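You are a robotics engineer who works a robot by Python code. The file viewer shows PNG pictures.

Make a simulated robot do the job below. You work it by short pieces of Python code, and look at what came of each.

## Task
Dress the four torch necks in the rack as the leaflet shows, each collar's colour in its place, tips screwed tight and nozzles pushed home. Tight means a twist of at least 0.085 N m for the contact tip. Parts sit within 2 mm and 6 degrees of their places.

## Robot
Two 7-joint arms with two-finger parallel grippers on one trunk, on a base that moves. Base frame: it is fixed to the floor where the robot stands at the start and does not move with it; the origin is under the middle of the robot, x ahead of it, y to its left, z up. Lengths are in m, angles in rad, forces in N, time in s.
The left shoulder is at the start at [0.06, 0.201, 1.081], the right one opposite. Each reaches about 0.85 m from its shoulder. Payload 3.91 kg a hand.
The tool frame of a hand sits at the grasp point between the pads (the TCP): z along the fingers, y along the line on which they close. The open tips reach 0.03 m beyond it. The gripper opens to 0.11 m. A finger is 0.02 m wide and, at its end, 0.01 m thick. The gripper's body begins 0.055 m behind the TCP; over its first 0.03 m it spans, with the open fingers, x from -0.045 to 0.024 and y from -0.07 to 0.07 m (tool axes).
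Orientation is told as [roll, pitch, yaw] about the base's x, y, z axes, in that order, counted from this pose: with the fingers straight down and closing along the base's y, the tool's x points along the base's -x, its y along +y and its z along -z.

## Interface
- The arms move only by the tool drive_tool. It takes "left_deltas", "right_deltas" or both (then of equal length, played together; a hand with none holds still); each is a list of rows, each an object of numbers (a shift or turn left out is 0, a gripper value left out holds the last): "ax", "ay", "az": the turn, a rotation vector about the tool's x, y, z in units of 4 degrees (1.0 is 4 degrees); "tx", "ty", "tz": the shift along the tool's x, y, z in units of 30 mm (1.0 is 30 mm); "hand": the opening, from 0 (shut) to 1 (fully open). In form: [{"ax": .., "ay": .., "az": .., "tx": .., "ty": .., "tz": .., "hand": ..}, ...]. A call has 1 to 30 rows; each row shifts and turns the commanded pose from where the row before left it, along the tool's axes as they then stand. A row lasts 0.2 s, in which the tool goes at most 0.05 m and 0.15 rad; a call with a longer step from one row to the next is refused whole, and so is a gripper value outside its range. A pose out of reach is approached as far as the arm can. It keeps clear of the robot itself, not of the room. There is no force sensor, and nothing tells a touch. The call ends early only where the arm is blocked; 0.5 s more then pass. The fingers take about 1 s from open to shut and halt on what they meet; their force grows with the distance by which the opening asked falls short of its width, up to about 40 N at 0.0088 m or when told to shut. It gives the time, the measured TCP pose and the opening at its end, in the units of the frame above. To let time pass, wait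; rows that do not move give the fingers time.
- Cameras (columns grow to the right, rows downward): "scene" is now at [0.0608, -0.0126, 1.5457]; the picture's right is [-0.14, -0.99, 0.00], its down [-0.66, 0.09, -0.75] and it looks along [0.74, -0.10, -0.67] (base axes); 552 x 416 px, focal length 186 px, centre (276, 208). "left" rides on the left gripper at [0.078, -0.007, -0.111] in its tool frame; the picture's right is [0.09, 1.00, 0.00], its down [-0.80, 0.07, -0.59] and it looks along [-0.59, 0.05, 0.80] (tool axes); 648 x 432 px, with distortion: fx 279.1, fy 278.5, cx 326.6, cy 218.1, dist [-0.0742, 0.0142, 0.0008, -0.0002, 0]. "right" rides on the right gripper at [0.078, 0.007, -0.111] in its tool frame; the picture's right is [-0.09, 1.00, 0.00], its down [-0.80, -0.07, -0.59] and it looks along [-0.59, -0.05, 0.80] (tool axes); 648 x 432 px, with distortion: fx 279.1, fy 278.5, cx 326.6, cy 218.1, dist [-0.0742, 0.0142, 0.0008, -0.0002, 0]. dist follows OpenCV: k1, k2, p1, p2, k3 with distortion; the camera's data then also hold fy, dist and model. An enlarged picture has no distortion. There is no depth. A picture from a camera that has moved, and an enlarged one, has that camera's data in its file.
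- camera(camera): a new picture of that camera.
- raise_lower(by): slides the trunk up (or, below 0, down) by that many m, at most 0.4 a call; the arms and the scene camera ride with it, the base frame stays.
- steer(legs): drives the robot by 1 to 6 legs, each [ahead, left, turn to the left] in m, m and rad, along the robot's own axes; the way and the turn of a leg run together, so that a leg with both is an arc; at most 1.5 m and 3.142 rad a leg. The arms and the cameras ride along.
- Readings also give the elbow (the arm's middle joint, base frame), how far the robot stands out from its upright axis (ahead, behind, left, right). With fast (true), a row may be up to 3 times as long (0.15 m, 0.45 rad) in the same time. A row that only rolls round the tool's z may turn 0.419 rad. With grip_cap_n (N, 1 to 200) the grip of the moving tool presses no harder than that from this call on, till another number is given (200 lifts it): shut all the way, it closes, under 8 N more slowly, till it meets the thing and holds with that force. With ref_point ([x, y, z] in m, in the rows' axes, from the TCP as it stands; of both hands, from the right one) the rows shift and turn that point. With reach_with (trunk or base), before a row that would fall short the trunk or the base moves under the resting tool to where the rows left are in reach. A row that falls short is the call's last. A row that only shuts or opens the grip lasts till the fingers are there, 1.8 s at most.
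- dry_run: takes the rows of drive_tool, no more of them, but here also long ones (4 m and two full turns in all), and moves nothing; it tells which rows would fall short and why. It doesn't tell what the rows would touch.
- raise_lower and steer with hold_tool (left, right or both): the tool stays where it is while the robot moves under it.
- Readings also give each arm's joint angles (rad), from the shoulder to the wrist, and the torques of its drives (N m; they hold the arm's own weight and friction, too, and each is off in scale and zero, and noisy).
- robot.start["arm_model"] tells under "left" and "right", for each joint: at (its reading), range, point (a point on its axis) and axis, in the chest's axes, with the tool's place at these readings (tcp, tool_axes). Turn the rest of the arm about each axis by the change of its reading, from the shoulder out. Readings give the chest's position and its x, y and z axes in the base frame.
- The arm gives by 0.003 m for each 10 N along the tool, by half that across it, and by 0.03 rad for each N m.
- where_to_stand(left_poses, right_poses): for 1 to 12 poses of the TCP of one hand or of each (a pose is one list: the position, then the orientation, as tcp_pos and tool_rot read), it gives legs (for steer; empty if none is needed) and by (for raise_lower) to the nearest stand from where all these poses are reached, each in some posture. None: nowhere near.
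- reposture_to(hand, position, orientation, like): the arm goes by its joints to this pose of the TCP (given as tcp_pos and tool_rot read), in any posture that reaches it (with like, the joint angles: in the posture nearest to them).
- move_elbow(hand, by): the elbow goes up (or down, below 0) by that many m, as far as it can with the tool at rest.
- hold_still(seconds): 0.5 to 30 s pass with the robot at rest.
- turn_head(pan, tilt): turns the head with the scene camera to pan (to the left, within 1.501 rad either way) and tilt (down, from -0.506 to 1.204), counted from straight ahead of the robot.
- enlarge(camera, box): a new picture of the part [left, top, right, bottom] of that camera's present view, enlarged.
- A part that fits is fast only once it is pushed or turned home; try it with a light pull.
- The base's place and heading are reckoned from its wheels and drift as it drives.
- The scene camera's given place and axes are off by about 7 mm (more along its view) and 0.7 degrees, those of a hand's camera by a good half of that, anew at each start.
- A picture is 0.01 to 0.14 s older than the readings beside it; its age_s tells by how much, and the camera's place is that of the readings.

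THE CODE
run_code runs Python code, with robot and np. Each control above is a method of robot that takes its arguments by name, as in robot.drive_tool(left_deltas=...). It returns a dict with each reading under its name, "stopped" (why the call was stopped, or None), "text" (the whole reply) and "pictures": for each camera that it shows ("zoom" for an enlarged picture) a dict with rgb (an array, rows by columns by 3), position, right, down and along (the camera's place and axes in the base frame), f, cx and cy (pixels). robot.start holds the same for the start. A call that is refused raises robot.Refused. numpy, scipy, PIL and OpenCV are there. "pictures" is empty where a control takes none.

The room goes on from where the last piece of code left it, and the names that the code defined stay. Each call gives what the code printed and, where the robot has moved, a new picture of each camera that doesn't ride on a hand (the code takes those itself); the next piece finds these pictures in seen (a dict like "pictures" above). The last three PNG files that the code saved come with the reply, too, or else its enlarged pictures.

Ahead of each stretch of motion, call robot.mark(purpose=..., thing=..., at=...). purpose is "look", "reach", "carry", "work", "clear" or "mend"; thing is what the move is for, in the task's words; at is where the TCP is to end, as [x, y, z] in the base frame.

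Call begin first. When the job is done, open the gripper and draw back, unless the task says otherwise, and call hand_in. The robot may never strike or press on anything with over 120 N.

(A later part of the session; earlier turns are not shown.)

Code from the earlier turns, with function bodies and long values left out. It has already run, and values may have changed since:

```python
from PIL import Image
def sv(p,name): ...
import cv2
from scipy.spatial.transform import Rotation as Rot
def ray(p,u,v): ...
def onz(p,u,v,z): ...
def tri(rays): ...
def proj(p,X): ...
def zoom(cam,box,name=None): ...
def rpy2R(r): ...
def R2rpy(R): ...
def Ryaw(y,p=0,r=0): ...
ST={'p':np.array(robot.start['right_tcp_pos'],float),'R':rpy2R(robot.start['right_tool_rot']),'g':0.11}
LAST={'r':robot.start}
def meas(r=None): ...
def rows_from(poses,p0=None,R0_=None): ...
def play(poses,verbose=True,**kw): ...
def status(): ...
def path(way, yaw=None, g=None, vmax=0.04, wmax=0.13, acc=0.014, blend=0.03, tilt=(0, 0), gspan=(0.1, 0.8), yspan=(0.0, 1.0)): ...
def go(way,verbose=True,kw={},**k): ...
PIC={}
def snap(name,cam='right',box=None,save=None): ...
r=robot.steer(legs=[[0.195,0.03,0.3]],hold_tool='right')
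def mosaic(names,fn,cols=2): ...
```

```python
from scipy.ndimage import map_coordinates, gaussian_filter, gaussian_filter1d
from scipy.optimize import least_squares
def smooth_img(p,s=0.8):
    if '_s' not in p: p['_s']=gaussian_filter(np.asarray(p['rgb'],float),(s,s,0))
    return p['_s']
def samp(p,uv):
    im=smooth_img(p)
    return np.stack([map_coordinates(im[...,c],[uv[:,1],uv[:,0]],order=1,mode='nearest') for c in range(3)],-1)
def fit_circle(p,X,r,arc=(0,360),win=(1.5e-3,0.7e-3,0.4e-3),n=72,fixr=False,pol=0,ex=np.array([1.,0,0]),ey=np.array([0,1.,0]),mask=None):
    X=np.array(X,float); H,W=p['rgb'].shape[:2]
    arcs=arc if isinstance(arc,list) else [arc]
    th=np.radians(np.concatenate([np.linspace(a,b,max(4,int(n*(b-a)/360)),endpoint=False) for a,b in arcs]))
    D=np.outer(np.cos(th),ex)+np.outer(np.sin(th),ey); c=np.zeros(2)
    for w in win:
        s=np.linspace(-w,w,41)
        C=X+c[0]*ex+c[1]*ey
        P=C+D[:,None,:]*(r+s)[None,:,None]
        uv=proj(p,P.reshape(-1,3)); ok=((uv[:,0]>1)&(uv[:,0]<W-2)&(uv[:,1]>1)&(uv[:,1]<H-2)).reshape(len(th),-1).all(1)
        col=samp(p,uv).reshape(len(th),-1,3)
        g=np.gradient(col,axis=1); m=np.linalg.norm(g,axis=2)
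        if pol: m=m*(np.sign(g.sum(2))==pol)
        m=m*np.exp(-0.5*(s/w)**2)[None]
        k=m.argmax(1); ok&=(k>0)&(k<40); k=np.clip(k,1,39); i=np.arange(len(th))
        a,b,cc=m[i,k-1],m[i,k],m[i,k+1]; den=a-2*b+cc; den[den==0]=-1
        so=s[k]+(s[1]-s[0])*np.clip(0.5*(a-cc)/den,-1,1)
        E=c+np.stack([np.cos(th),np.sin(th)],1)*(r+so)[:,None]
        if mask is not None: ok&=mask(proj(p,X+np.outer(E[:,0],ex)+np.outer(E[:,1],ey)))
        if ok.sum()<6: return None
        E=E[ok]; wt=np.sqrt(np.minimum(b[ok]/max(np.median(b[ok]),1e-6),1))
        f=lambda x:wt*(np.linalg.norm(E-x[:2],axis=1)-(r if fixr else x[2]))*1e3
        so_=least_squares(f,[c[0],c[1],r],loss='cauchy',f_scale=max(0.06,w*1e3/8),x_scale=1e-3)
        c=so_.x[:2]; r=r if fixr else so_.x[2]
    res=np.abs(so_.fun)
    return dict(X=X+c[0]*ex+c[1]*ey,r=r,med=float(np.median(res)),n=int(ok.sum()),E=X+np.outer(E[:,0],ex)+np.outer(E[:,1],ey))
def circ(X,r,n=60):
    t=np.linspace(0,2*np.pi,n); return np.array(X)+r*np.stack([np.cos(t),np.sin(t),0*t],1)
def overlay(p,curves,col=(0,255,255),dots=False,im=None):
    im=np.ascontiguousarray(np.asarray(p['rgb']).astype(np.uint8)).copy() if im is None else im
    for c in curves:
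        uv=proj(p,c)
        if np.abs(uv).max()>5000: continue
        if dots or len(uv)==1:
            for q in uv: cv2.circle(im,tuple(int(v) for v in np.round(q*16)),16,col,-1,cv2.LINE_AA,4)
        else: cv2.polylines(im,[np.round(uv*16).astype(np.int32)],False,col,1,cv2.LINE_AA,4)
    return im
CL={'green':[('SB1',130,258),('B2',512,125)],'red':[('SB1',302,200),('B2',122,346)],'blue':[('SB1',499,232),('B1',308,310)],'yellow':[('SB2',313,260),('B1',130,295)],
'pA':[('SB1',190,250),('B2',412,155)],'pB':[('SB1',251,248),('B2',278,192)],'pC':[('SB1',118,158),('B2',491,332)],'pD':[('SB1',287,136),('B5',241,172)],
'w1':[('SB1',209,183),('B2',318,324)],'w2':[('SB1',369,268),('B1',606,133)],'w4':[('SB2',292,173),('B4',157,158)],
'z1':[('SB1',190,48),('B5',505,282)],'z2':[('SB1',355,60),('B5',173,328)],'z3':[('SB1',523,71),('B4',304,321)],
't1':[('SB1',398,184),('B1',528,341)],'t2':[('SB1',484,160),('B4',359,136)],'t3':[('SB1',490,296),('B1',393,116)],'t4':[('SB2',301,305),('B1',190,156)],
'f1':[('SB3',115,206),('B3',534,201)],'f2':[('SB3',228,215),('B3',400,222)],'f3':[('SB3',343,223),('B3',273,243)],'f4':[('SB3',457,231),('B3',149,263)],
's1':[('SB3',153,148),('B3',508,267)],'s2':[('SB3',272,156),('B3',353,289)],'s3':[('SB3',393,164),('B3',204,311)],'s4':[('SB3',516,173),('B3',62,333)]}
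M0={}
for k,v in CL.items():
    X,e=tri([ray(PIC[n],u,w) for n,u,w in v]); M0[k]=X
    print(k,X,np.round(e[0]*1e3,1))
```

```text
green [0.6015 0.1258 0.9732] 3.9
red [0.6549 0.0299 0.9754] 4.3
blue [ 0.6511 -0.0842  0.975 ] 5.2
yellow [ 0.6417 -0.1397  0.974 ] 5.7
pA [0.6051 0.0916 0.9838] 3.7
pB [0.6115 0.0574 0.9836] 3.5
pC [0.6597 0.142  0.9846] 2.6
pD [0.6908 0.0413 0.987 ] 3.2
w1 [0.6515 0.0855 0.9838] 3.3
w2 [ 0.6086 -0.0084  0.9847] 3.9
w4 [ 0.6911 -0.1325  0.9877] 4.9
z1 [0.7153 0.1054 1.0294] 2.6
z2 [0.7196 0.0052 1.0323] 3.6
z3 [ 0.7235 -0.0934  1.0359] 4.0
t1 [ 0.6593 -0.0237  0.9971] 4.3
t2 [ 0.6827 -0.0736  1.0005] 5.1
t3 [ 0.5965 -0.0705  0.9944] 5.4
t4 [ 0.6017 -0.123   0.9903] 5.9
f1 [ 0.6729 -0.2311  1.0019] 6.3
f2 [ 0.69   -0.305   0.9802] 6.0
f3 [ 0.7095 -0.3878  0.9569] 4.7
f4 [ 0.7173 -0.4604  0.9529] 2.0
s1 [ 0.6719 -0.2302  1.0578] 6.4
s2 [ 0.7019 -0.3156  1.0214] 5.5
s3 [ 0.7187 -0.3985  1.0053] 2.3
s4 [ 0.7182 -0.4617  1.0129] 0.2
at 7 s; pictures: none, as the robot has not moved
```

```python
pB=PIC['B']
def camtool(p):
    R=p['R']; return R.T@(p['position']-p['tcp']), R.T@np.stack([p['right'],p['down'],p['along']],1)
c0,A0=camtool(pB); print(c0,A0)
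for n in ['A']: print(camtool(PIC[n]))
def intool(p,c=None,A=None):
    q=dict(p); c=c0 if c is None else c; A=A0 if A is None else A
    q['position']=c; q['right'],q['down'],q['along']=A.T; return q
ims=[]
for n,s in (('BfL',-1),('BfR',1)):
    q=intool(PIC[n]); g=s*0.0549
    cur=[np.array([[0.01,g,-0.02],[0.01,g,0.03],[-0.01,g,0.03],[-0.01,g,-0.02]]),np.array([[0.01,g,0.03],[0.01,g+s*0.01,0.03]])]
    print(proj(q,cur[0][1:3])); ims.append(overlay(q,cur))
mosaic(ims,'a.png')
im=np.concatenate([cv2.resize(np.asarray(PIC['BfL']['rgb'])[60:300,280:480],None,fx=3,fy=3,interpolation=cv2.INTER_CUBIC),cv2.resize(np.asarray(PIC['BfR']['rgb'])[80:320,50:250],None,fx=3,fy=3,interpolation=cv2.INTER_CUBIC)],1)
Image.fromarray(np.clip((im.astype(float)-30)*1.8,0,255).astype(np.uint8)).save('b.png')
```

```text
[ 0.0779  0.006  -0.1093] [[-0.0895 -0.7996 -0.5938]
 [ 0.996  -0.071  -0.0545]
 [ 0.0015 -0.5964  0.8028]]
(array([ 0.0776,  0.0058, -0.1107]), array([[-0.0853, -0.8021, -0.591 ],
       [ 0.9963, -0.0692, -0.0499],
       [-0.0009, -0.5931,  0.8051]]))
[[424.9094  67.5203]
 [481.8635 238.7387]]
[[163.0396  95.789 ]
 [137.7964 277.5117]]
at 7 s; pictures: a.png, b.png
```

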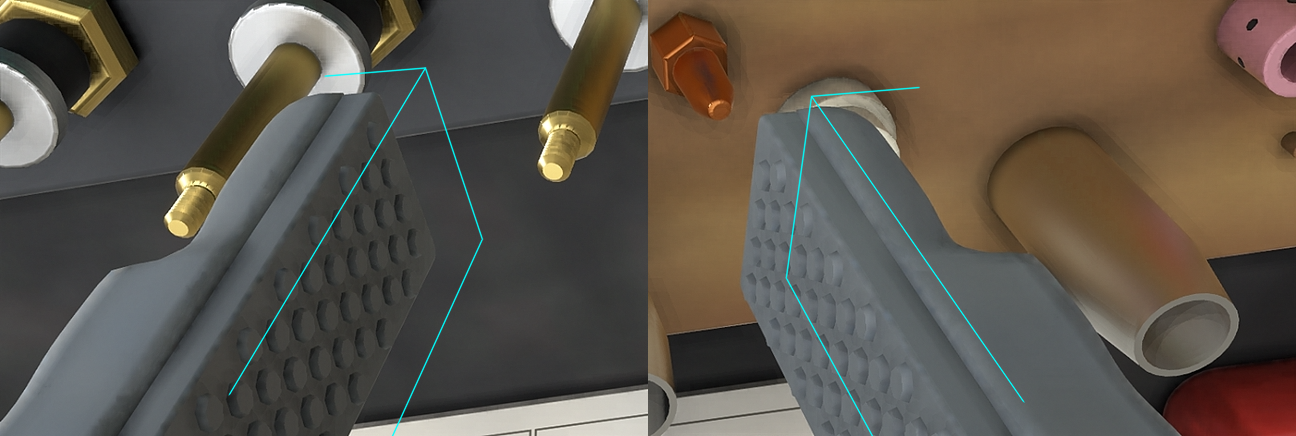

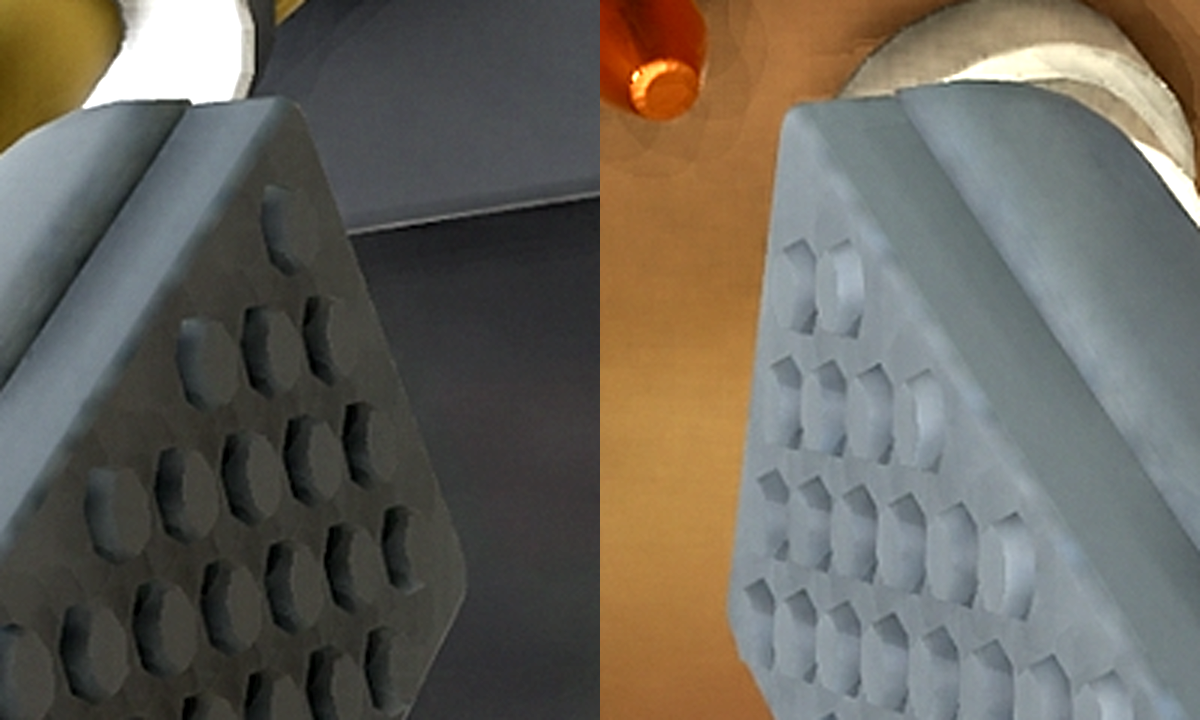

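```python
RAD={'c':[0.0122,0.0045],'p':[0.0082,0.0047],'w':[0.0096,0.0047],'z':[0.0088],'t':[0.002],'f':[0.012],'s':[0.0017]}
cls=lambda k:'c' if k in('green','red','blue','yellow') else k[0]
Z0={'c':0.974,'p':0.985,'w':0.985,'z':1.033,'t':0.997,'f':1.0,'s':1.06}
CL['w3']=[('SB1',424,133)];CL['z4']=[('B4',140,344)]
CL['f1'][1]=('B6',441,214);CL['s1'][1]=('B6',377,378);CL['f3'][1]=('B7',533,153);CL['s3'][1]=('B7',377,309);CL['f4'][1]=('B7',262,195);CL['s4'][1]=('B7',58,355)
OBS=[];ov={}
for k,v in CL.items():
    for n,u,w in v:
        p=PIC[n]; X=onz(p,u,w,Z0[cls(k)]); sc=n[0]=='S'
        out=[]
        if cls(k) in 'ts':
            OBS.append((k,n,np.array([u,w],float),None,2.0)); ov.setdefault(n,[]).append(X[None]); continue
        d=X-p['position']; az=np.degrees(np.arctan2(d[1],d[0]))
        r=RAD[cls(k)][-1]
        arc=(az+40,az+320) if cls(k)=='f' else (0,360)
        f=fit_circle(p,X,r,arc=arc,win=(1.2e-3,0.9e-3,0.7e-3) if sc else (1.2e-3,0.7e-3,0.5e-3),pol=1 if cls(k) in 'cpw' else (-1 if cls(k)=='f' else 0))
        if f is None: print(k,n,'fail'); continue
        print(k,n,np.round(f['r']*1e3,2),np.round(f['med'],2),np.round((f['X']-X)*1e3,1)[:2])
        ov.setdefault(n,[]).append(circ(f['X'],f['r']))
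        OBS.append((k,n,proj(p,f['X'])[0],f['r']/abs(d[2]),0.7))
mosaic([overlay(PIC[n],ov[n]) for n in ['B1','B2','B4','B5']],'a.png')
mosaic([overlay(PIC[n],ov[n]) for n in ['SB1','SB3','B6','B7']],'b.png')
```

```text
green SB1 4.81 0.03 [0. 0.]
green B2 4.95 0.03 [ 0.2 -0.1]
red SB1 4.83 0.03 [ 0.2 -0. ]
red B2 4.92 0.02 [0.2 0. ]
blue SB1 4.76 0.04 [ 0.5 -0.1]
blue B1 4.97 0.02 [0.3 0.4]
yellow SB2 4.74 0.03 [ 0.2 -0.1]
yellow B1 4.97 0.02 [0.5 0. ]
pA SB1 4.79 0.04 [-1.5  0.1]
pA B2 4.93 0.03 [-0.1 -0.5]
pB SB1 4.8 0.04 [-1.7 -0.3]
pB B2 4.93 0.02 [ 0.2 -0. ]
pC SB1 4.75 0.04 [-1.4  0.1]
pC B2 4.9 0.02 [0.7 0.1]
pD SB1 4.69 0.05 [-1.2 -0.1]
pD B5 4.91 0.02 [ 0.3 -0.4]
w1 SB1 4.81 0.05 [-1. -0.]
w1 B2 4.91 0.02 [-0.   0.3]
w2 SB1 4.73 0.07 [-2.  -0.1]
w2 B1 4.94 0.02 [ 0.2 -0.2]
w4 SB2 4.76 0.04 [-0.4 -1.1]
w4 B4 4.91 0.02 [ 0.  -0.1]
z1 SB1 8.89 0.07 [-0.1  0.1]
z1 B5 8.79 0.03 [0.3 0.1]
z2 SB1 8.35 0.07 [-0.2  0. ]
z2 B5 8.78 0.02 [ 0.1 -0.6]
z3 SB1 8.34 0.07 [-0.  -0.5]
z3 B4 8.06 0.08 [-0.3 -0.3]
f1 SB3 12.14 0.04 [ 0.3 -0.7]
f1 B6 11.85 0.04 [ 0.3 -0.4]
f2 SB3 12.09 0.03 [ 0.7 -0.5]
f2 B3 11.86 0.03 [ 0.2 -0.3]
f3 SB3 12.07 0.04 [0.6 0. ]
f3 B7 12.25 0.04 [-0.1 -0.2]
f4 SB3 12.13 0.05 [ 0.6 -0.6]
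f4 B7 12.15 0.05 [ 0.1 -1.3]
w3 SB1 4.7 0.04 [-1.6 -0.4]
z4 B4 8.06 0.08 [-0.6 -0.1]
at 7 s; pictures: a.png, b.png
```

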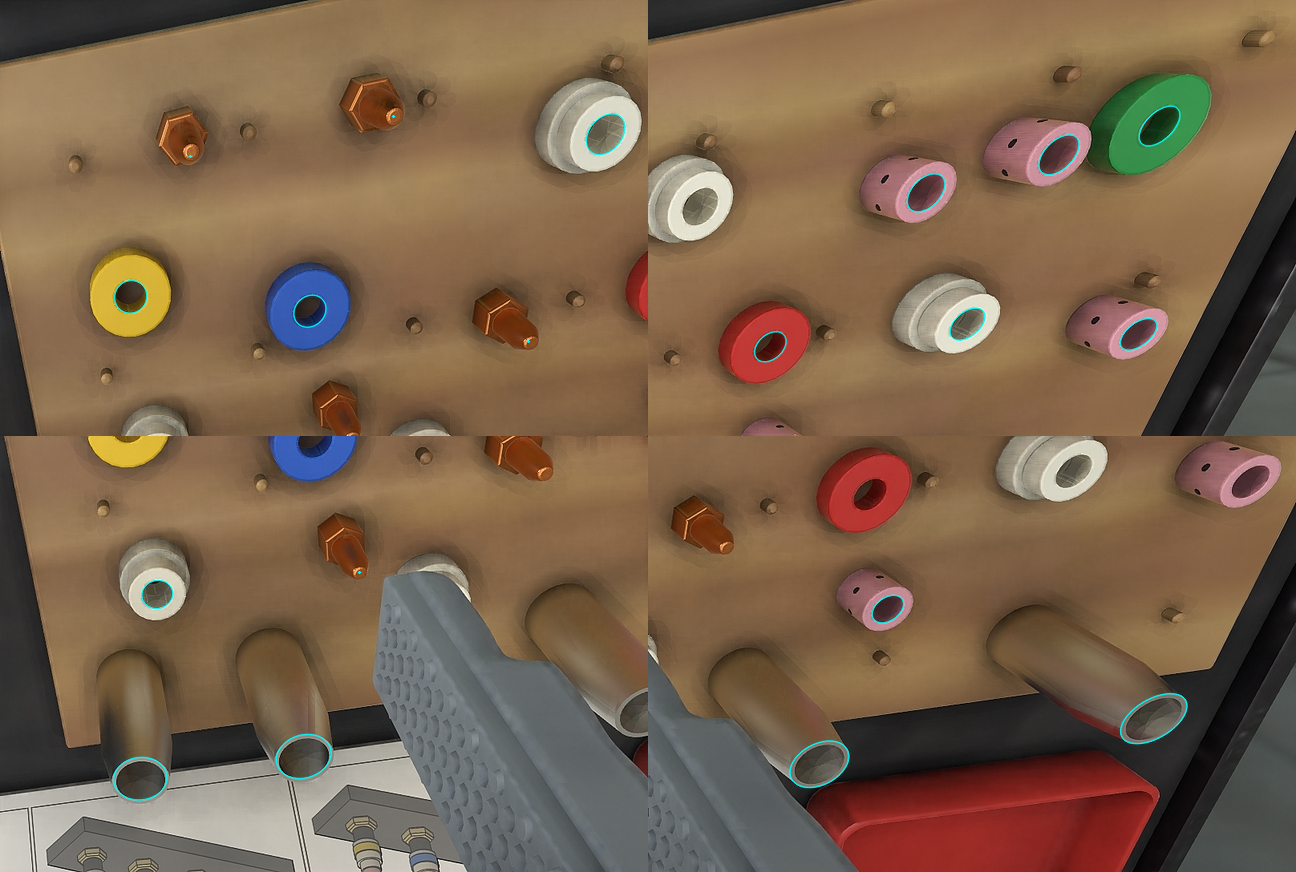

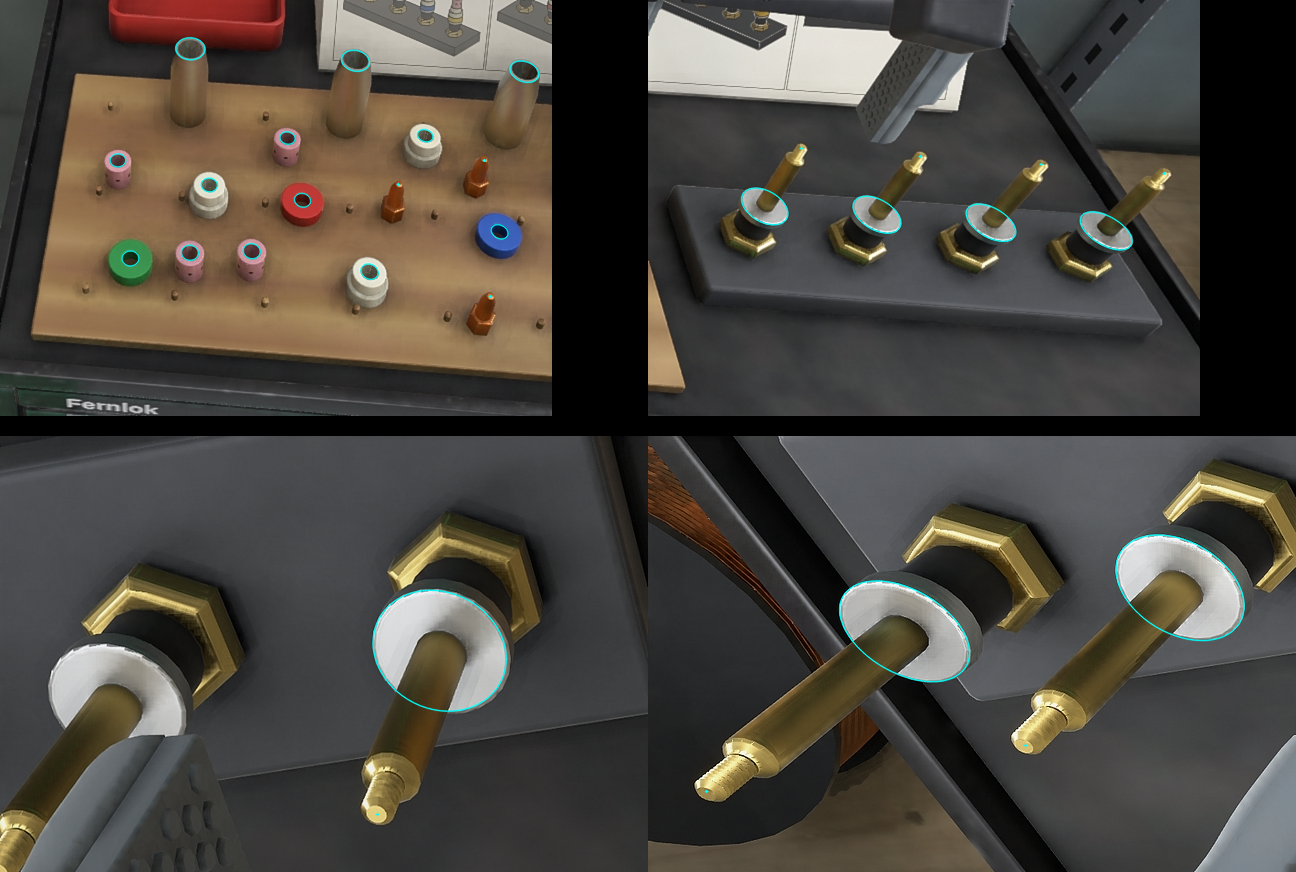

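```python
def station(n): 
    return ('S' if n[0]=='S' else 'H')+str(np.round(PIC[n]['position'],4).tolist())
CN=np.array([0.0777,0.0063,-0.1103]); 
def ortho(A):
    u,s,v=np.linalg.svd(A); return u@v
AN=ortho((camtool(PIC['A'])[1]+camtool(PIC['B'])[1])/2)
def axes(p): return ortho(np.stack([p['right'],p['down'],p['along']],1))
def withpose(p,pos,A):
    q={k:v for k,v in p.items()}; q['position']=pos; q['right'],q['down'],q['along']=A.T; return q
def corr(p,d,e=None):
    # d: fixed correction in the camera's frame (mm, mrad); e: the same for this stop only
    A=axes(p); pos=p['position']+A@d[:3]*1e-3; A=A@Rot.from_rotvec(d[3:]*1e-3).as_matrix()
    if e is not None: pos=pos+e[:3]*1e-3; A=Rot.from_rotvec(e[3:]*1e-3).as_matrix()@A
    return withpose(p,pos,A)
def toolcam(p,d): return corr(withpose(p,CN,AN),d)
FING=[('BfL',(1,-1),(378,90.5)),('BfL',(-1,-1),(437,254)),('BfR',(1,1),(111.5,113)),('BfR',(-1,1),(92,287))]
def BA(OBS,sig_st=(0.5,1.5),verbose=True):
    sts=sorted({station(o[1]) for o in OBS if o[1][0]!='S'})
    key=lambda k:'n'+k[1] if k[0] in 'fs' else k
    objs=sorted({key(o[0]) for o in OBS}); cs=sorted({cls(o[0]) for o in OBS})
    x0=np.zeros(14+6*len(sts)+2*len(objs)+2*len(cs)); io=14+6*len(sts); ic=io+2*len(objs)
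    for i,k in enumerate(objs):
        o=[o for o in OBS if key(o[0])==k][-1]; x0[io+2*i:io+2*i+2]=onz(PIC[o[1]],*o[2],Z0[cls(o[0])])[:2]*1e3
    for i,c in enumerate(cs): x0[ic+2*i]=Z0[c]*1e3; x0[ic+2*i+1]=RAD[c][-1]*1e3
    names=sorted({o[1] for o in OBS})
    def cams(x): return {n:(corr(PIC[n],x[6:12]) if n[0]=='S' else corr(PIC[n],x[:6],x[14+6*sts.index(station(n)):][:6])) for n in names}
    def pt(x,k): return np.r_[x[io+2*objs.index(key(k)):][:2],x[ic+2*cs.index(cls(k))]]*1e-3
    def res(x):
        C=cams(x); out=[x[:3]/4,x[3:6]/7,x[6:9]/8,x[9:12]/12,x[12:14]/0.4]
        for i in range(len(sts)): out+= [x[14+6*i:17+6*i]/sig_st[0],x[17+6*i:20+6*i]/sig_st[1]]
        for k,n,uv,ar,s in OBS:
            X=pt(x,k); out.append((proj(C[n],X)[0]-uv)/s)
            if ar is not None and n[0]!='S' and cls(k) in 'cpw':
                out.append([(ar*abs(C[n]['position'][2]-X[2])*1e3-x[ic+2*cs.index(cls(k))+1])/0.04])
        for n,(sx,sy),uv in FING:
            out.append((proj(toolcam(PIC[n],x[:6]),[sx*(0.01+x[12]*1e-3),sy*PIC[n]['gap']/2,0.03+x[13]*1e-3])[0]-uv)/2)
        out.append([(x[ic+2*i+1]-x0[ic+2*i+1])/5 for i in range(len(cs))])
        return np.concatenate(out)
    s=least_squares(res,x0,loss='soft_l1',f_scale=1.5); x=s.x
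    cov=np.linalg.inv(s.jac.T@s.jac); sd=np.sqrt(np.diag(cov))
    if verbose:
        print('hand',x[:6],sd[:6]);print('scene',x[6:12]);print('fing',x[12:14],'rms',np.sqrt(np.mean(s.fun**2)))
        for i,t in enumerate(sts): print(t,np.round(x[14+6*i:20+6*i],2))
        print({c:(round(x[ic+2*i],1),round(sd[ic+2*i],1),round(x[ic+2*i+1],2)) for i,c in enumerate(cs)})
    return x[:6],x[6:12],{o[0]:pt(x,o[0]) for o in OBS},cams(x)
OBS=[o for o in OBS if not (o[0][0]=='z')]+[(o[0],o[1],o[2],None,1.5) for o in OBS if o[0][0]=='z']
DH,DS,MAP,CC=BA(OBS)
for k in MAP: print(k,MAP[k])
```

```text
hand [ 3.9155 -2.4176  0.4249 -3.1462 -0.195   6.6155] [0.5489 0.6049 0.436  3.4465 3.0514 1.6754]
scene [ -5.5357  -4.5598   4.4459   2.1514 -10.3084   0.6188]
fing [-0.3257 -0.0158] rms 0.3508097117748205
H[0.5558, -0.1494, 1.2683] [-0.02 -0.02 -0.   -0.11 -0.16  0.  ]
{'c': (np.float64(967.9), np.float64(5.9), np.float64(5.02)), 'f': (np.float64(1001.0), np.float64(5.4), np.float64(12.0)), 'p': (np.float64(977.2), np.float64(5.8), np.float64(5.02)), 's': (np.float64(1055.4), np.float64(4.4), np.float64(1.7)), 't': (np.float64(988.9), np.float64(5.6), np.float64(2.0)), 'w': (np.float64(977.1), np.float64(5.8), np.float64(5.03)), 'z': (np.float64(1021.7), np.float64(5.0), np.float64(8.8))}
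green [0.6071 0.1382 0.9679]
red [0.6622 0.0415 0.9679]
blue [ 0.6582 -0.0746  0.9679]
yellow [ 0.6481 -0.1312  0.9679]
pA [0.6102 0.1039 0.9772]
pB [0.6167 0.0689 0.9772]
pC [0.6668 0.156  0.9772]
pD [0.6999 0.0537 0.9772]
w1 [0.6578 0.0981 0.9771]
w2 [0.6139 0.0021 0.9771]
w4 [ 0.7004 -0.1251  0.9771]
t1 [ 0.6668 -0.0131  0.9889]
t2 [ 0.6931 -0.0636  0.9889]
t3 [ 0.6016 -0.0609  0.9889]
t4 [ 0.6057 -0.1141  0.9889]
f1 [ 0.6764 -0.2224  1.001 ]
f2 [ 0.6803 -0.2831  1.001 ]
f3 [ 0.685  -0.3439  1.001 ]
f4 [ 0.689  -0.4047  1.001 ]
s1 [ 0.6764 -0.2224  1.0554]
s2 [ 0.6803 -0.2831  1.0554]
s3 [ 0.685  -0.3439  1.0554]
s4 [ 0.689  -0.4047  1.0554]
w3 [ 0.7153 -0.0314  0.9771]
z1 [0.7247 0.1197 1.0217]
z2 [0.7316 0.0173 1.0217]
z3 [ 0.7379 -0.0849  1.0217]
z4 [ 0.7413 -0.136   1.0217]
at 7 s; pictures: none, as the robot has not moved
```

```python
robot.mark(purpose='reach',thing='yellow collar',at=[0.648,-0.131,0.99])
go([(0.648,-0.131,1.045)],yaw=0,g=0.042)
snap('C',save='a.png')
print(camtool(PIC['C']))
```

```text
t 9.6 tcp [ 0.6483 -0.1329  1.0453] rpy [ 0.005 -0.001 -0.003] gap 0.0424 err mm [ 0.3 -1.9  0.3] rot err [ 0.005 -0.001 -0.003]
   q [0.143, 0.126, -0.003, 1.901, -0.389, 1.091, 0.325] tau [-2.63, -7.77, 1.7, -4.81, 0.03, -0.07, 0.0] elbow [0.3836, -0.2194, 1.3936] chest [0.1934, 0.0583, 1.0809]
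(array([ 0.0791,  0.0065, -0.1104]), array([[-0.0877, -0.8001, -0.5935],
       [ 0.9962, -0.0698, -0.0531],
       [ 0.0011, -0.5959,  0.8031]]))
at 10 s; pictures: scene, a.png
```

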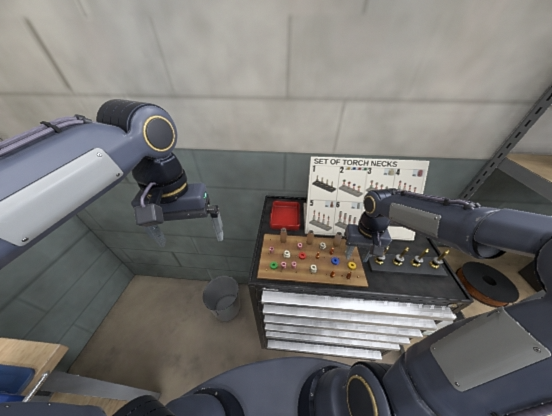

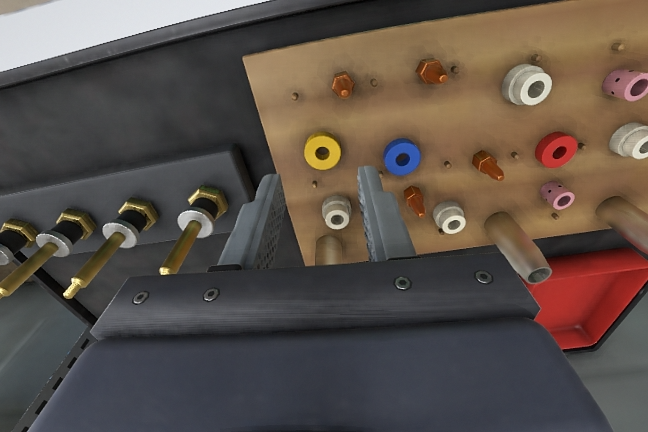

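```python
def hc(p): return corr(p,DH)
def zoom_at(name,X,half=54,cam='right',base=None):
    b=base or PIC['cur']; uv=proj(hc(b) if cam=='right' else corr(b,DS),X)[0]
    W,H=(648,432) if cam=='right' else (552,416); hh=half*H/W
    u=np.clip(uv[0],half,W-half); v=np.clip(uv[1],hh,H-hh)
    return snap(name,cam=cam,box=[u-half,v-hh,u+half,v+hh])
def observe(tag,keys,show=None):
    ims=[];new=[]
    for k in keys:
        n=tag+'_'+k; p=zoom_at(n,MAP[k]); q=hc(p); X=MAP[k]; c=cls(k)
        d=X-q['position']; az=np.degrees(np.arctan2(d[1],d[0]))
        r={'c':0.005,'p':0.005,'w':0.005,'f':0.012,'s':0.0015,'t':0.0016,'z':0.0085}[c]
        arc=(az+40,az+320) if c=='f' else (0,360)
        f=fit_circle(q,X,r,arc=arc,win=(3e-3,1.5e-3,0.7e-3,0.35e-3) if c in 'cpwf' else (1e-3,0.6e-3,0.3e-3),pol=1 if c in 'cpw' else -1)
        if f is None: print(k,'fail'); continue
        print(k,np.round(f['r']*1e3,2),np.round(f['med'],2),np.round((f['X']-X)*1e3,1)[:2])
        new.append((k,n,proj(q,f['X'])[0],f['r']/abs(d[2]),0.7))
        uv=proj(q,f['X'])[0]; im=overlay(q,[circ(f['X'],f['r'])]); u=int(np.clip(uv[0]-160,0,328)); v=int(np.clip(uv[1]-160,0,im.shape[0]-320))
        ims.append(im[v:v+320,u:u+320])
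    if show: mosaic(ims,show,4)
    return new
PIC['cur']=PIC['C']
newC=observe('C',['yellow','blue','red','w2','w4','w3','pD','pB','f1','f2','f3'],'a.png')
snap('SC4',cam='scene',box=[355,152,447,221]);snap('SC5',cam='scene',box=[355,190,447,259]); mosaic(['SC4','SC5'],'b.png')
snap('Cf',box=[250,140,400,240]);snap('Cn',box=[130,185,250,285]);snap('Cn2',box=[40,215,160,305]); snap('Ct',box=[320,40,460,133]); mosaic(['Cf','Cn','Cn2','Ct'],'c.png')
```

```text
yellow 5.14 0.01 [ 0.6 -0.7]
blue 5.15 0.02 [0.7 0.3]
red 5.17 0.01 [0.8 2.7]
w2 5.18 0.01 [-0.2  1.9]
w4 5.15 0.01 [ 1.7 -0.7]
w3 5.17 0.01 [1.7 1. ]
pD 5.18 0.02 [1.6 3.1]
pB 5.19 0.01 [-0.2  3.4]
f1 12.39 0.02 [ 1.7 -2.5]
f2 12.2 0.04 [-1.1  0.6]
f3 12.07 0.05 [-1.7  1.4]
at 10 s; pictures: a.png, b.png, c.png
```

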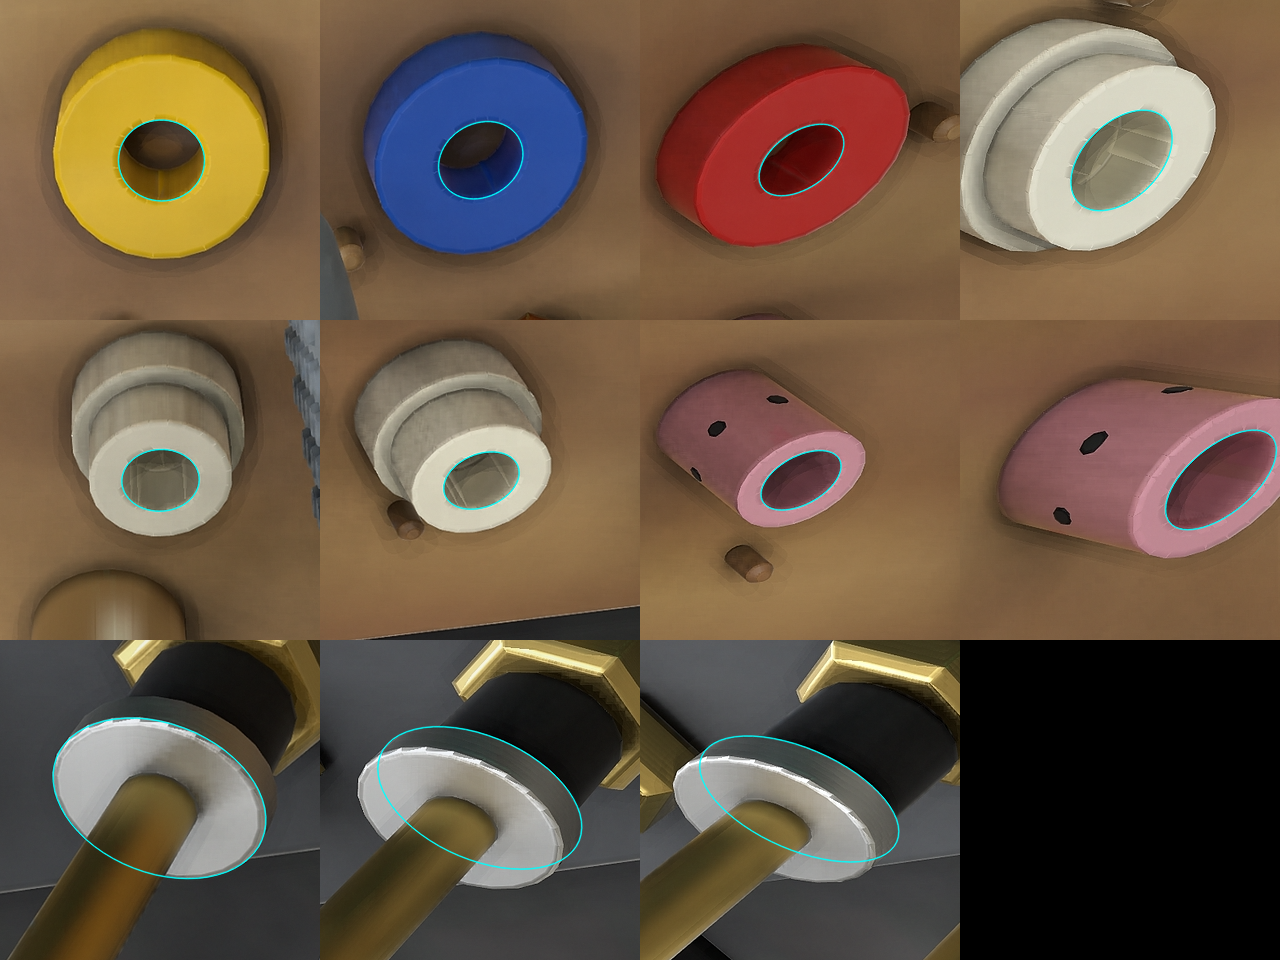

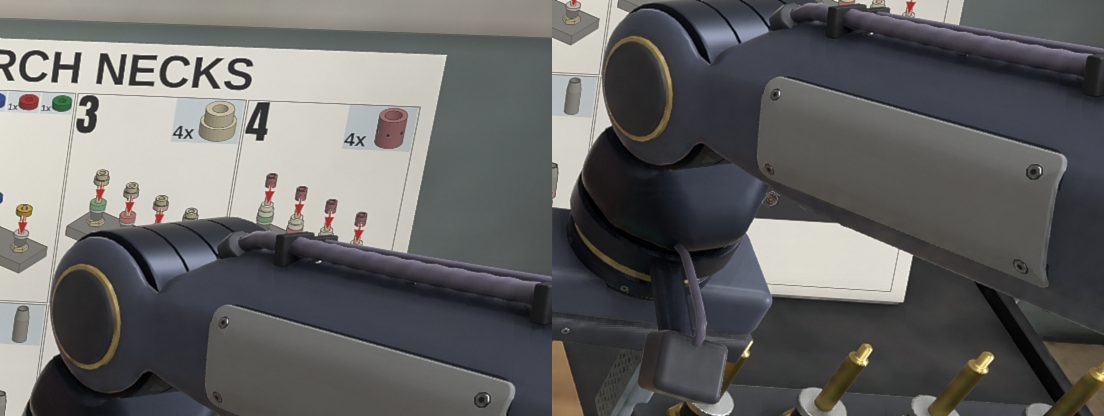

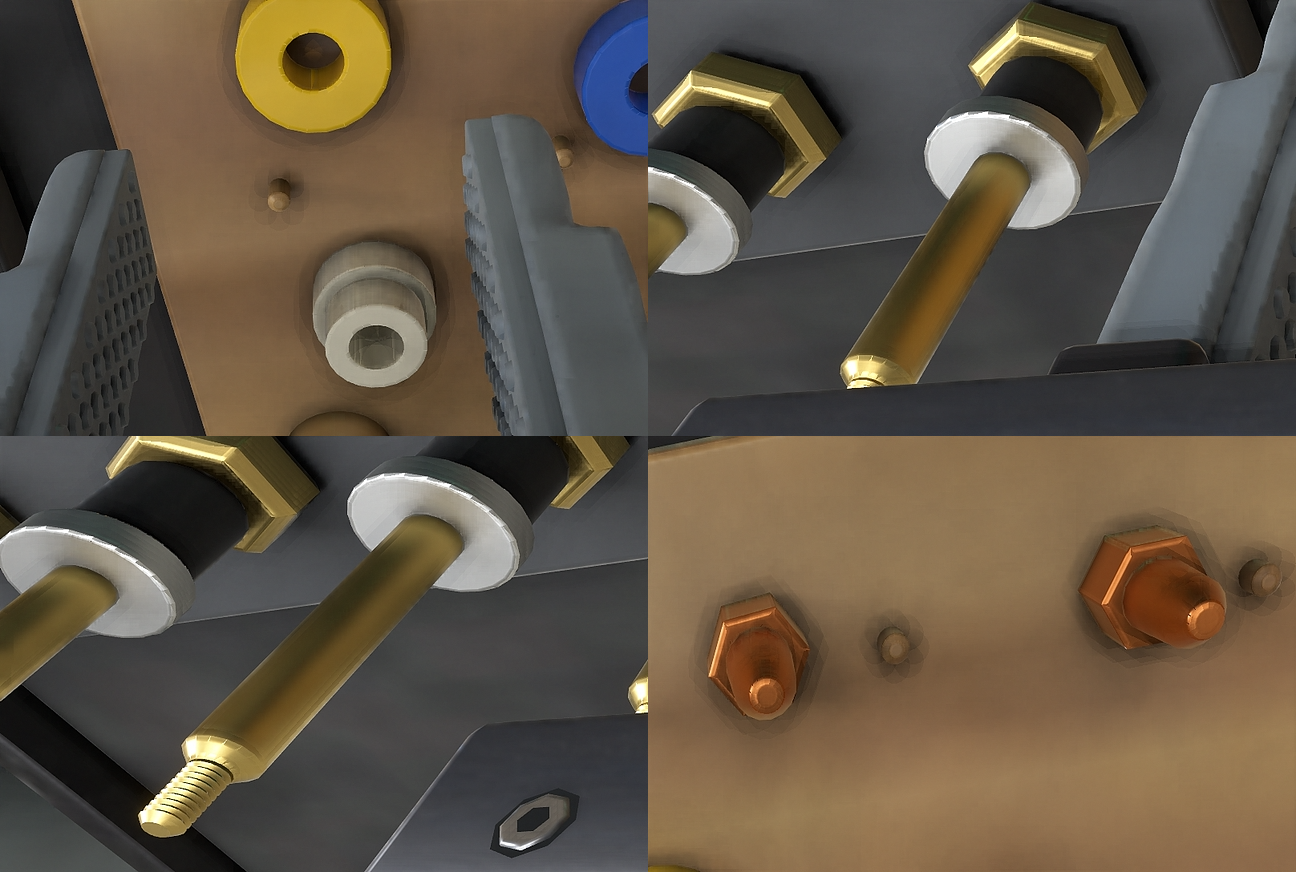

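```python
OBS+= [o for o in newC if o[0] not in('f2','f3')]
OBS+=[('s2','Cn2',np.array([162,823-436.]),None,2.5),('t4','Ct',np.array([766-648,694-436.]),None,1.5),('t3','Ct',np.array([1205-648,621-436.]),None,1.5)]
DH,DS,MAP,CC=BA(OBS)
def refit(n,k,r,win,pol,arc=None,show=None):
    q=CC.get(n) or hc(PIC[n]); X=MAP[k]; d=X-q['position']; az=np.degrees(np.arctan2(d[1],d[0]))
    f=fit_circle(q,X,r,arc=(az+arc[0],az+arc[1]) if arc else (0,360),win=win,pol=pol)
    print(k,n,np.round(f['r']*1e3,2),np.round(f['med'],2),np.round((f['X']-X)*1e3,2)[:2])
    return (k,n,proj(q,f['X'])[0],f['r']/abs(d[2]),1.0),overlay(q,[circ(f['X'],f['r'])])
o2,i2=refit('C_f2','f2',0.012,(1e-3,.7e-3,.4e-3),-1,(40,320));o3,i3=refit('C_f3','f3',0.012,(1e-3,.7e-3,.4e-3),-1,(40,320))
mosaic([i2,i3],'a.png')
for k in MAP: print(k,MAP[k])
```

```text
hand [ 4.0555 -2.5174  0.4031 -3.8174 -0.9624  6.5022] [0.4831 0.4929 0.4342 2.6453 2.6899 1.6461]
scene [ 0.4412 -2.2364 16.4754  3.2567 -7.6768 -0.1663]
fing [-0.323  -0.0292] rms 0.43271586504101306
H[0.5558, -0.1494, 1.2683] [-0.14  0.02  0.13 -0.14  0.51  0.64]
H[0.5691, -0.1267, 1.1557] [ 0.11 -0.03 -0.11 -0.   -0.71 -0.62]
{'c': (np.float64(976.9), np.float64(1.7), np.float64(4.89)), 'f': (np.float64(1008.0), np.float64(1.4), np.float64(12.0)), 'p': (np.float64(985.9), np.float64(1.6), np.float64(4.89)), 's': (np.float64(1060.8), np.float64(1.2), np.float64(1.7)), 't': (np.float64(997.3), np.float64(1.8), np.float64(2.0)), 'w': (np.float64(985.6), np.float64(1.6), np.float64(4.9)), 'z': (np.float64(1029.1), np.float64(1.6), np.float64(8.8))}
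f2 C_f2 11.84 0.03 [ 0.24 -0.14]
f3 C_f3 11.81 0.03 [-0.32  0.08]
green [0.6052 0.1295 0.9769]
red [0.6587 0.0359 0.9769]
blue [ 0.6548 -0.0768  0.9769]
yellow [ 0.645  -0.1316  0.9769]
pA [0.6082 0.0963 0.9859]
pB [0.6145 0.0624 0.9859]
pC [0.6631 0.1468 0.9859]
pD [0.6952 0.0477 0.9859]
w1 [0.6545 0.0908 0.9856]
w2 [ 0.6118 -0.0023  0.9856]
w4 [ 0.6959 -0.1258  0.9856]
t1 [ 0.6631 -0.0171  0.9973]
t2 [ 0.6886 -0.0661  0.9973]
t3 [ 0.6    -0.0631  0.9973]
t4 [ 0.603  -0.115   0.9973]
f1 [ 0.6731 -0.2204  1.008 ]
f2 [ 0.6769 -0.2795  1.008 ]
f3 [ 0.6815 -0.3388  1.008 ]
f4 [ 0.6855 -0.3981  1.008 ]
s1 [ 0.6731 -0.2204  1.0608]
s2 [ 0.6769 -0.2795  1.0608]
s3 [ 0.6815 -0.3388  1.0608]
s4 [ 0.6855 -0.3981  1.0608]
w3 [ 0.7102 -0.0351  0.9856]
z1 [0.7192 0.1116 1.0291]
z2 [0.7259 0.0124 1.0291]
z3 [ 0.7322 -0.0867  1.0291]
z4 [ 0.7355 -0.1362  1.0291]
at 10 s; pictures: a.png
```

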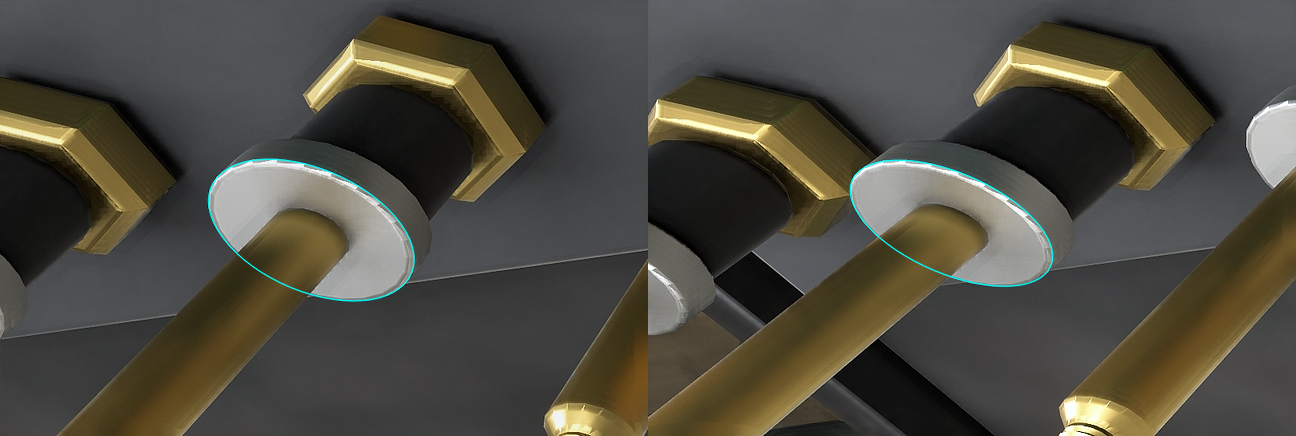

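```python
OBS+=[o2,o3]
DH,DS,MAP,CC=BA(OBS,verbose=False)
def unwrap(q,X,zr,w=0.02,sc=12000):
    # picture resampled on the upright plane through the axis, square to the view's bearing
    d=X-q['position']; e=np.array([-d[1],d[0],0]); e/=np.linalg.norm(e)
    a=np.arange(-w,w,1/sc); z=np.arange(zr[1],zr[0],-1/sc)
    P=np.array([X[0],X[1],0])+a[None,:,None]*e+z[:,None,None]*np.array([0,0,1.])
    uv=proj(q,P.reshape(-1,3)).reshape(len(z),len(a),2).astype(np.float32)
    return cv2.remap(np.asarray(q['rgb']).astype(np.uint8),uv[...,0],uv[...,1],cv2.INTER_CUBIC)
def zscan(q,X,r,zr,arc=50,far=False):
    d=q['position']-X; az=np.arctan2(d[1],d[0])+(np.pi if far else 0); th=az+np.radians(np.linspace(-arc,arc,25))
    z=np.arange(zr[0],zr[1],0.0001)
    P=np.stack([X[0]+r*np.cos(th)[None]+0*z[:,None],X[1]+r*np.sin(th)[None]+0*z[:,None],z[:,None]+0*th[None]],-1)
    col=samp(q,proj(q,P.reshape(-1,3))).reshape(len(z),-1,3).mean(1); g=np.linalg.norm(np.gradient(col,axis=0),axis=1)
    pk=[i for i in range(2,len(z)-2) if g[i]==g[max(0,i-5):i+6].max() and g[i]>0.15*g.max()]
    return [(round(float(z[i]-X[2])*1e3,1),round(float(g[i]),1)) for i in pk]
for k,r in [('red',0.0125),('blue',0.0125),('yellow',0.0125),('pD',0.008),('w3',0.0093),('w4',0.0093)]:
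    q=CC['C_'+k]; f=fit_circle(q,MAP[k],r,win=(1e-3,.6e-3,.3e-3)); print(k,'outer',round(f['r']*1e3,2),zscan(q,MAP[k],f['r']+0.0001,(MAP[k][2]-0.025,MAP[k][2]+0.002)))
for k in ['w3','w4']:
    print(k,zscan(CC['C_'+k],MAP[k],0.0118,(MAP[k][2]-0.025,MAP[k][2]+0.002)))
def grid(im,zr,w=0.02,sc=12000,z0=0):
    im=im.copy()
    for a in np.arange(-w,w,0.005): x=int(round((a+w)*sc)); im[::6,x]=(0,255,255)
    for z in np.arange(np.ceil((zr[0]-z0)/0.005)*0.005,zr[1]-z0,0.005):
        y=min(int(round((zr[1]-z0-z)*sc)),im.shape[0]-1); im[y,::6]=(0,255,255); cv2.putText(im,'%d'%round(z*1e3),(2,y),0,0.45,(255,255,255),1)
    return im
zf=MAP['f2'][2]
ims=[grid(unwrap(hc(PIC['Cn2']),MAP['f2'],(zf-0.015,zf+0.06),0.015),(zf-0.015,zf+0.06),0.015,z0=zf)]
zb=MAP['red'][2]-0.009
ims.append(grid(unwrap(CC['B5'],MAP['z1'],(zb-0.01,zb+0.065),0.015),(zb-0.01,zb+0.065),0.015,z0=zb))
ims.append(grid(unwrap(CC['B1'],MAP['t1'],(zb-0.025,zb+0.05),0.015),(zb-0.025,zb+0.05),0.015,z0=zb))
mosaic(ims,'a.png',3)
def toolpose(p):
    R=axes(p)@AN.T; return p['position']-R@CN,R
for n in 'ABC': 
    t,R=toolpose(PIC[n]); print(n,t,R2rpy(R),PIC[n]['tcp'],R2rpy(PIC[n]['R']))
```

```text
red outer 12.29 [(-9.8, 1.6), (-8.8, 6.6), (-0.0, 9.1)]
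blue outer 12.32 [(-12.1, 0.9), (-11.5, 0.9), (-10.0, 0.8), (-8.3, 4.2), (0.2, 4.8)]
yellow outer 12.3 [(-13.4, 1.1), (-10.1, 1.0), (-8.1, 2.2), (0.4, 6.6)]
pD outer 7.91 [(-17.1, 6.6), (-9.8, 5.0), (-7.8, 6.0), (0.1, 24.2)]
w3 outer 9.1 [(-19.9, 4.7), (-11.5, 7.8), (-10.6, 4.7), (-8.8, 16.9), (0.1, 17.3)]
w4 outer 9.09 [(-23.2, 2.1), (-20.6, 4.1), (-12.9, 4.2), (-10.9, 3.0), (-10.1, 2.8), (-8.7, 7.3), (-7.9, 4.3), (-7.0, 2.7), (-0.0, 8.0)]
w3 [(-19.2, 1.7), (-16.6, 6.1), (-8.4, 11.3), (-7.2, 3.5), (-5.7, 8.9)]
w4 [(-20.5, 1.7), (-18.9, 1.9), (-16.3, 5.0), (-8.6, 6.0), (-5.9, 2.8), (-4.7, 4.3), (-2.9, 1.4)]
A [ 0.6311 -0.152   1.1595] [0.0013 0.0029 0.0011] [ 0.6312 -0.1518  1.1592] [ 0.     0.001 -0.001]
B [ 0.6338 -0.1556  1.1582] [ 0.0037 -0.0029 -0.0041] [ 0.6338 -0.155   1.159 ] [ 0.005 -0.001 -0.002]
C [ 0.647  -0.1328  1.0456] [ 0.0041 -0.0024 -0.0033] [ 0.6483 -0.1329  1.0453] [ 0.005 -0.001 -0.003]
at 10 s; pictures: a.png
```

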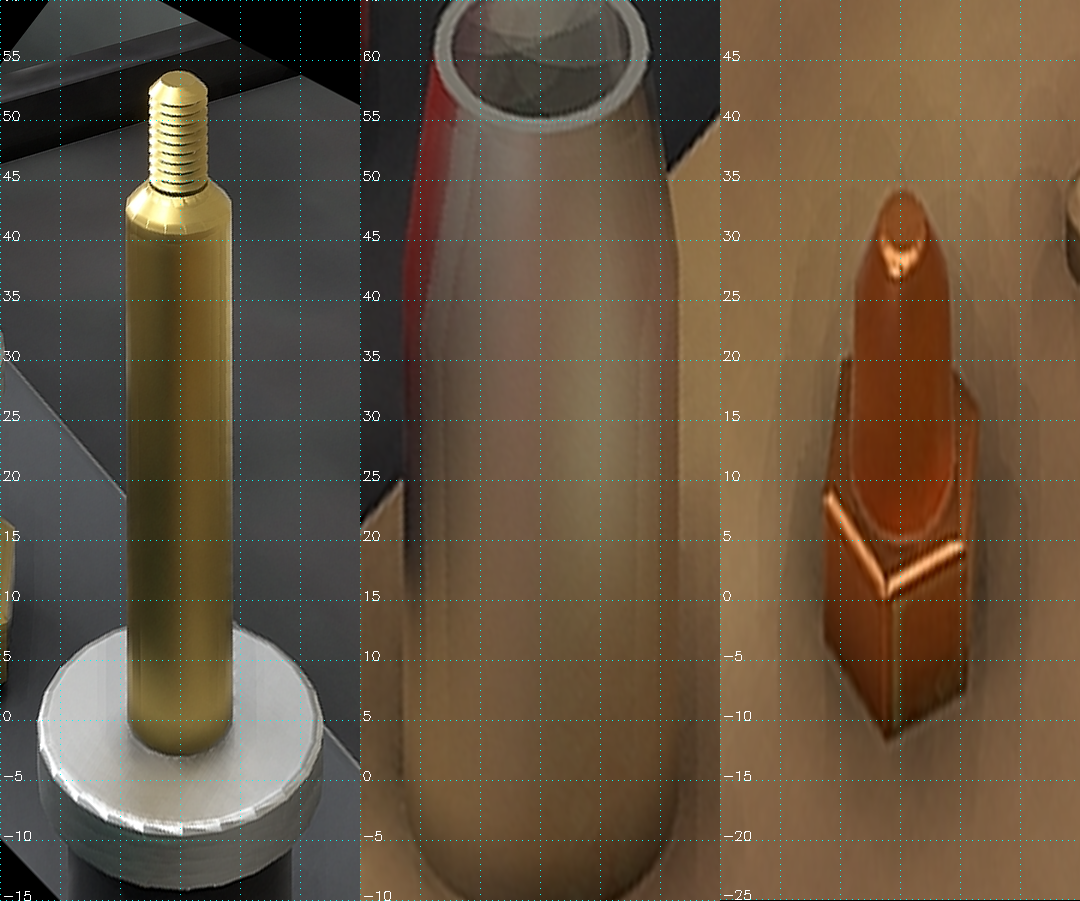

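```python
t,R=toolpose(PIC['C']); ST['p'],ST['R']=t,R; ST['yaw']=R2rpy(R)[2]
TRK=[]
def look(name,save=None):
    p=snap(name,save=save); PIC['cur']=p; t,R=toolpose(p)
    e=(t-ST['p'])*1e3; er=Rot.from_matrix(R@ST['R'].T).as_rotvec()*1e3
    TRK.append(dict(name=name,cmd=ST['p'].copy(),Rc=ST['R'].copy(),t=t,R=R,tcp=p['tcp'],Rm=p['R'],q=LAST['r']['right_joint angles'],tau=LAST['r']['right_joint torques']))
    print(name,'cam-tool',t,'err mm',np.round(e,2),'mrad',np.round(er,1))
    return p
Y=MAP['yellow']
go([(Y[0],Y[1],1.0005)],yaw=0,vmax=0.02,acc=0.008)
look('D','a.png')
newD=observe('D',['yellow','blue','red','w2','w4','t3','t4'],'b.png')
snap('Df',box=[265,150,385,230],save='c.png')
```

```text
t 10.9 tcp [ 0.644  -0.1291  1.0008] rpy [-0.008 -0.002 -0.001] gap 0.0424 err mm [-1.   2.5  0.3] rot err [-0.008 -0.002 -0.001]
   q [0.157, 0.195, -0.024, 1.979, -0.431, 0.944, 0.365] tau [-2.96, -7.88, 1.67, -4.23, -0.05, -0.09, 0.06] elbow [0.4082, -0.2181, 1.3884] chest [0.1935, 0.0583, 1.0809]
D cam-tool [ 0.6437 -0.1301  0.9998] err mm [-1.31  1.47 -0.71] mrad [-5.4 -0.7 -1.7]
yellow 4.85 0.01 [-1.1  0.1]
blue 4.86 0.01 [-1.3 -0.5]
red 4.87 0.01 [-1.6 -1.6]
w2 4.88 0.01 [-1.  -1.3]
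w4 6.4 0.08 [-0.2 -0.2]
t3 1.95 0.04 [-0.8 -0.4]
t4 2.1 0.06 [-0.4 -0.3]
at 11 s; pictures: scene, a.png, b.png, c.png
```

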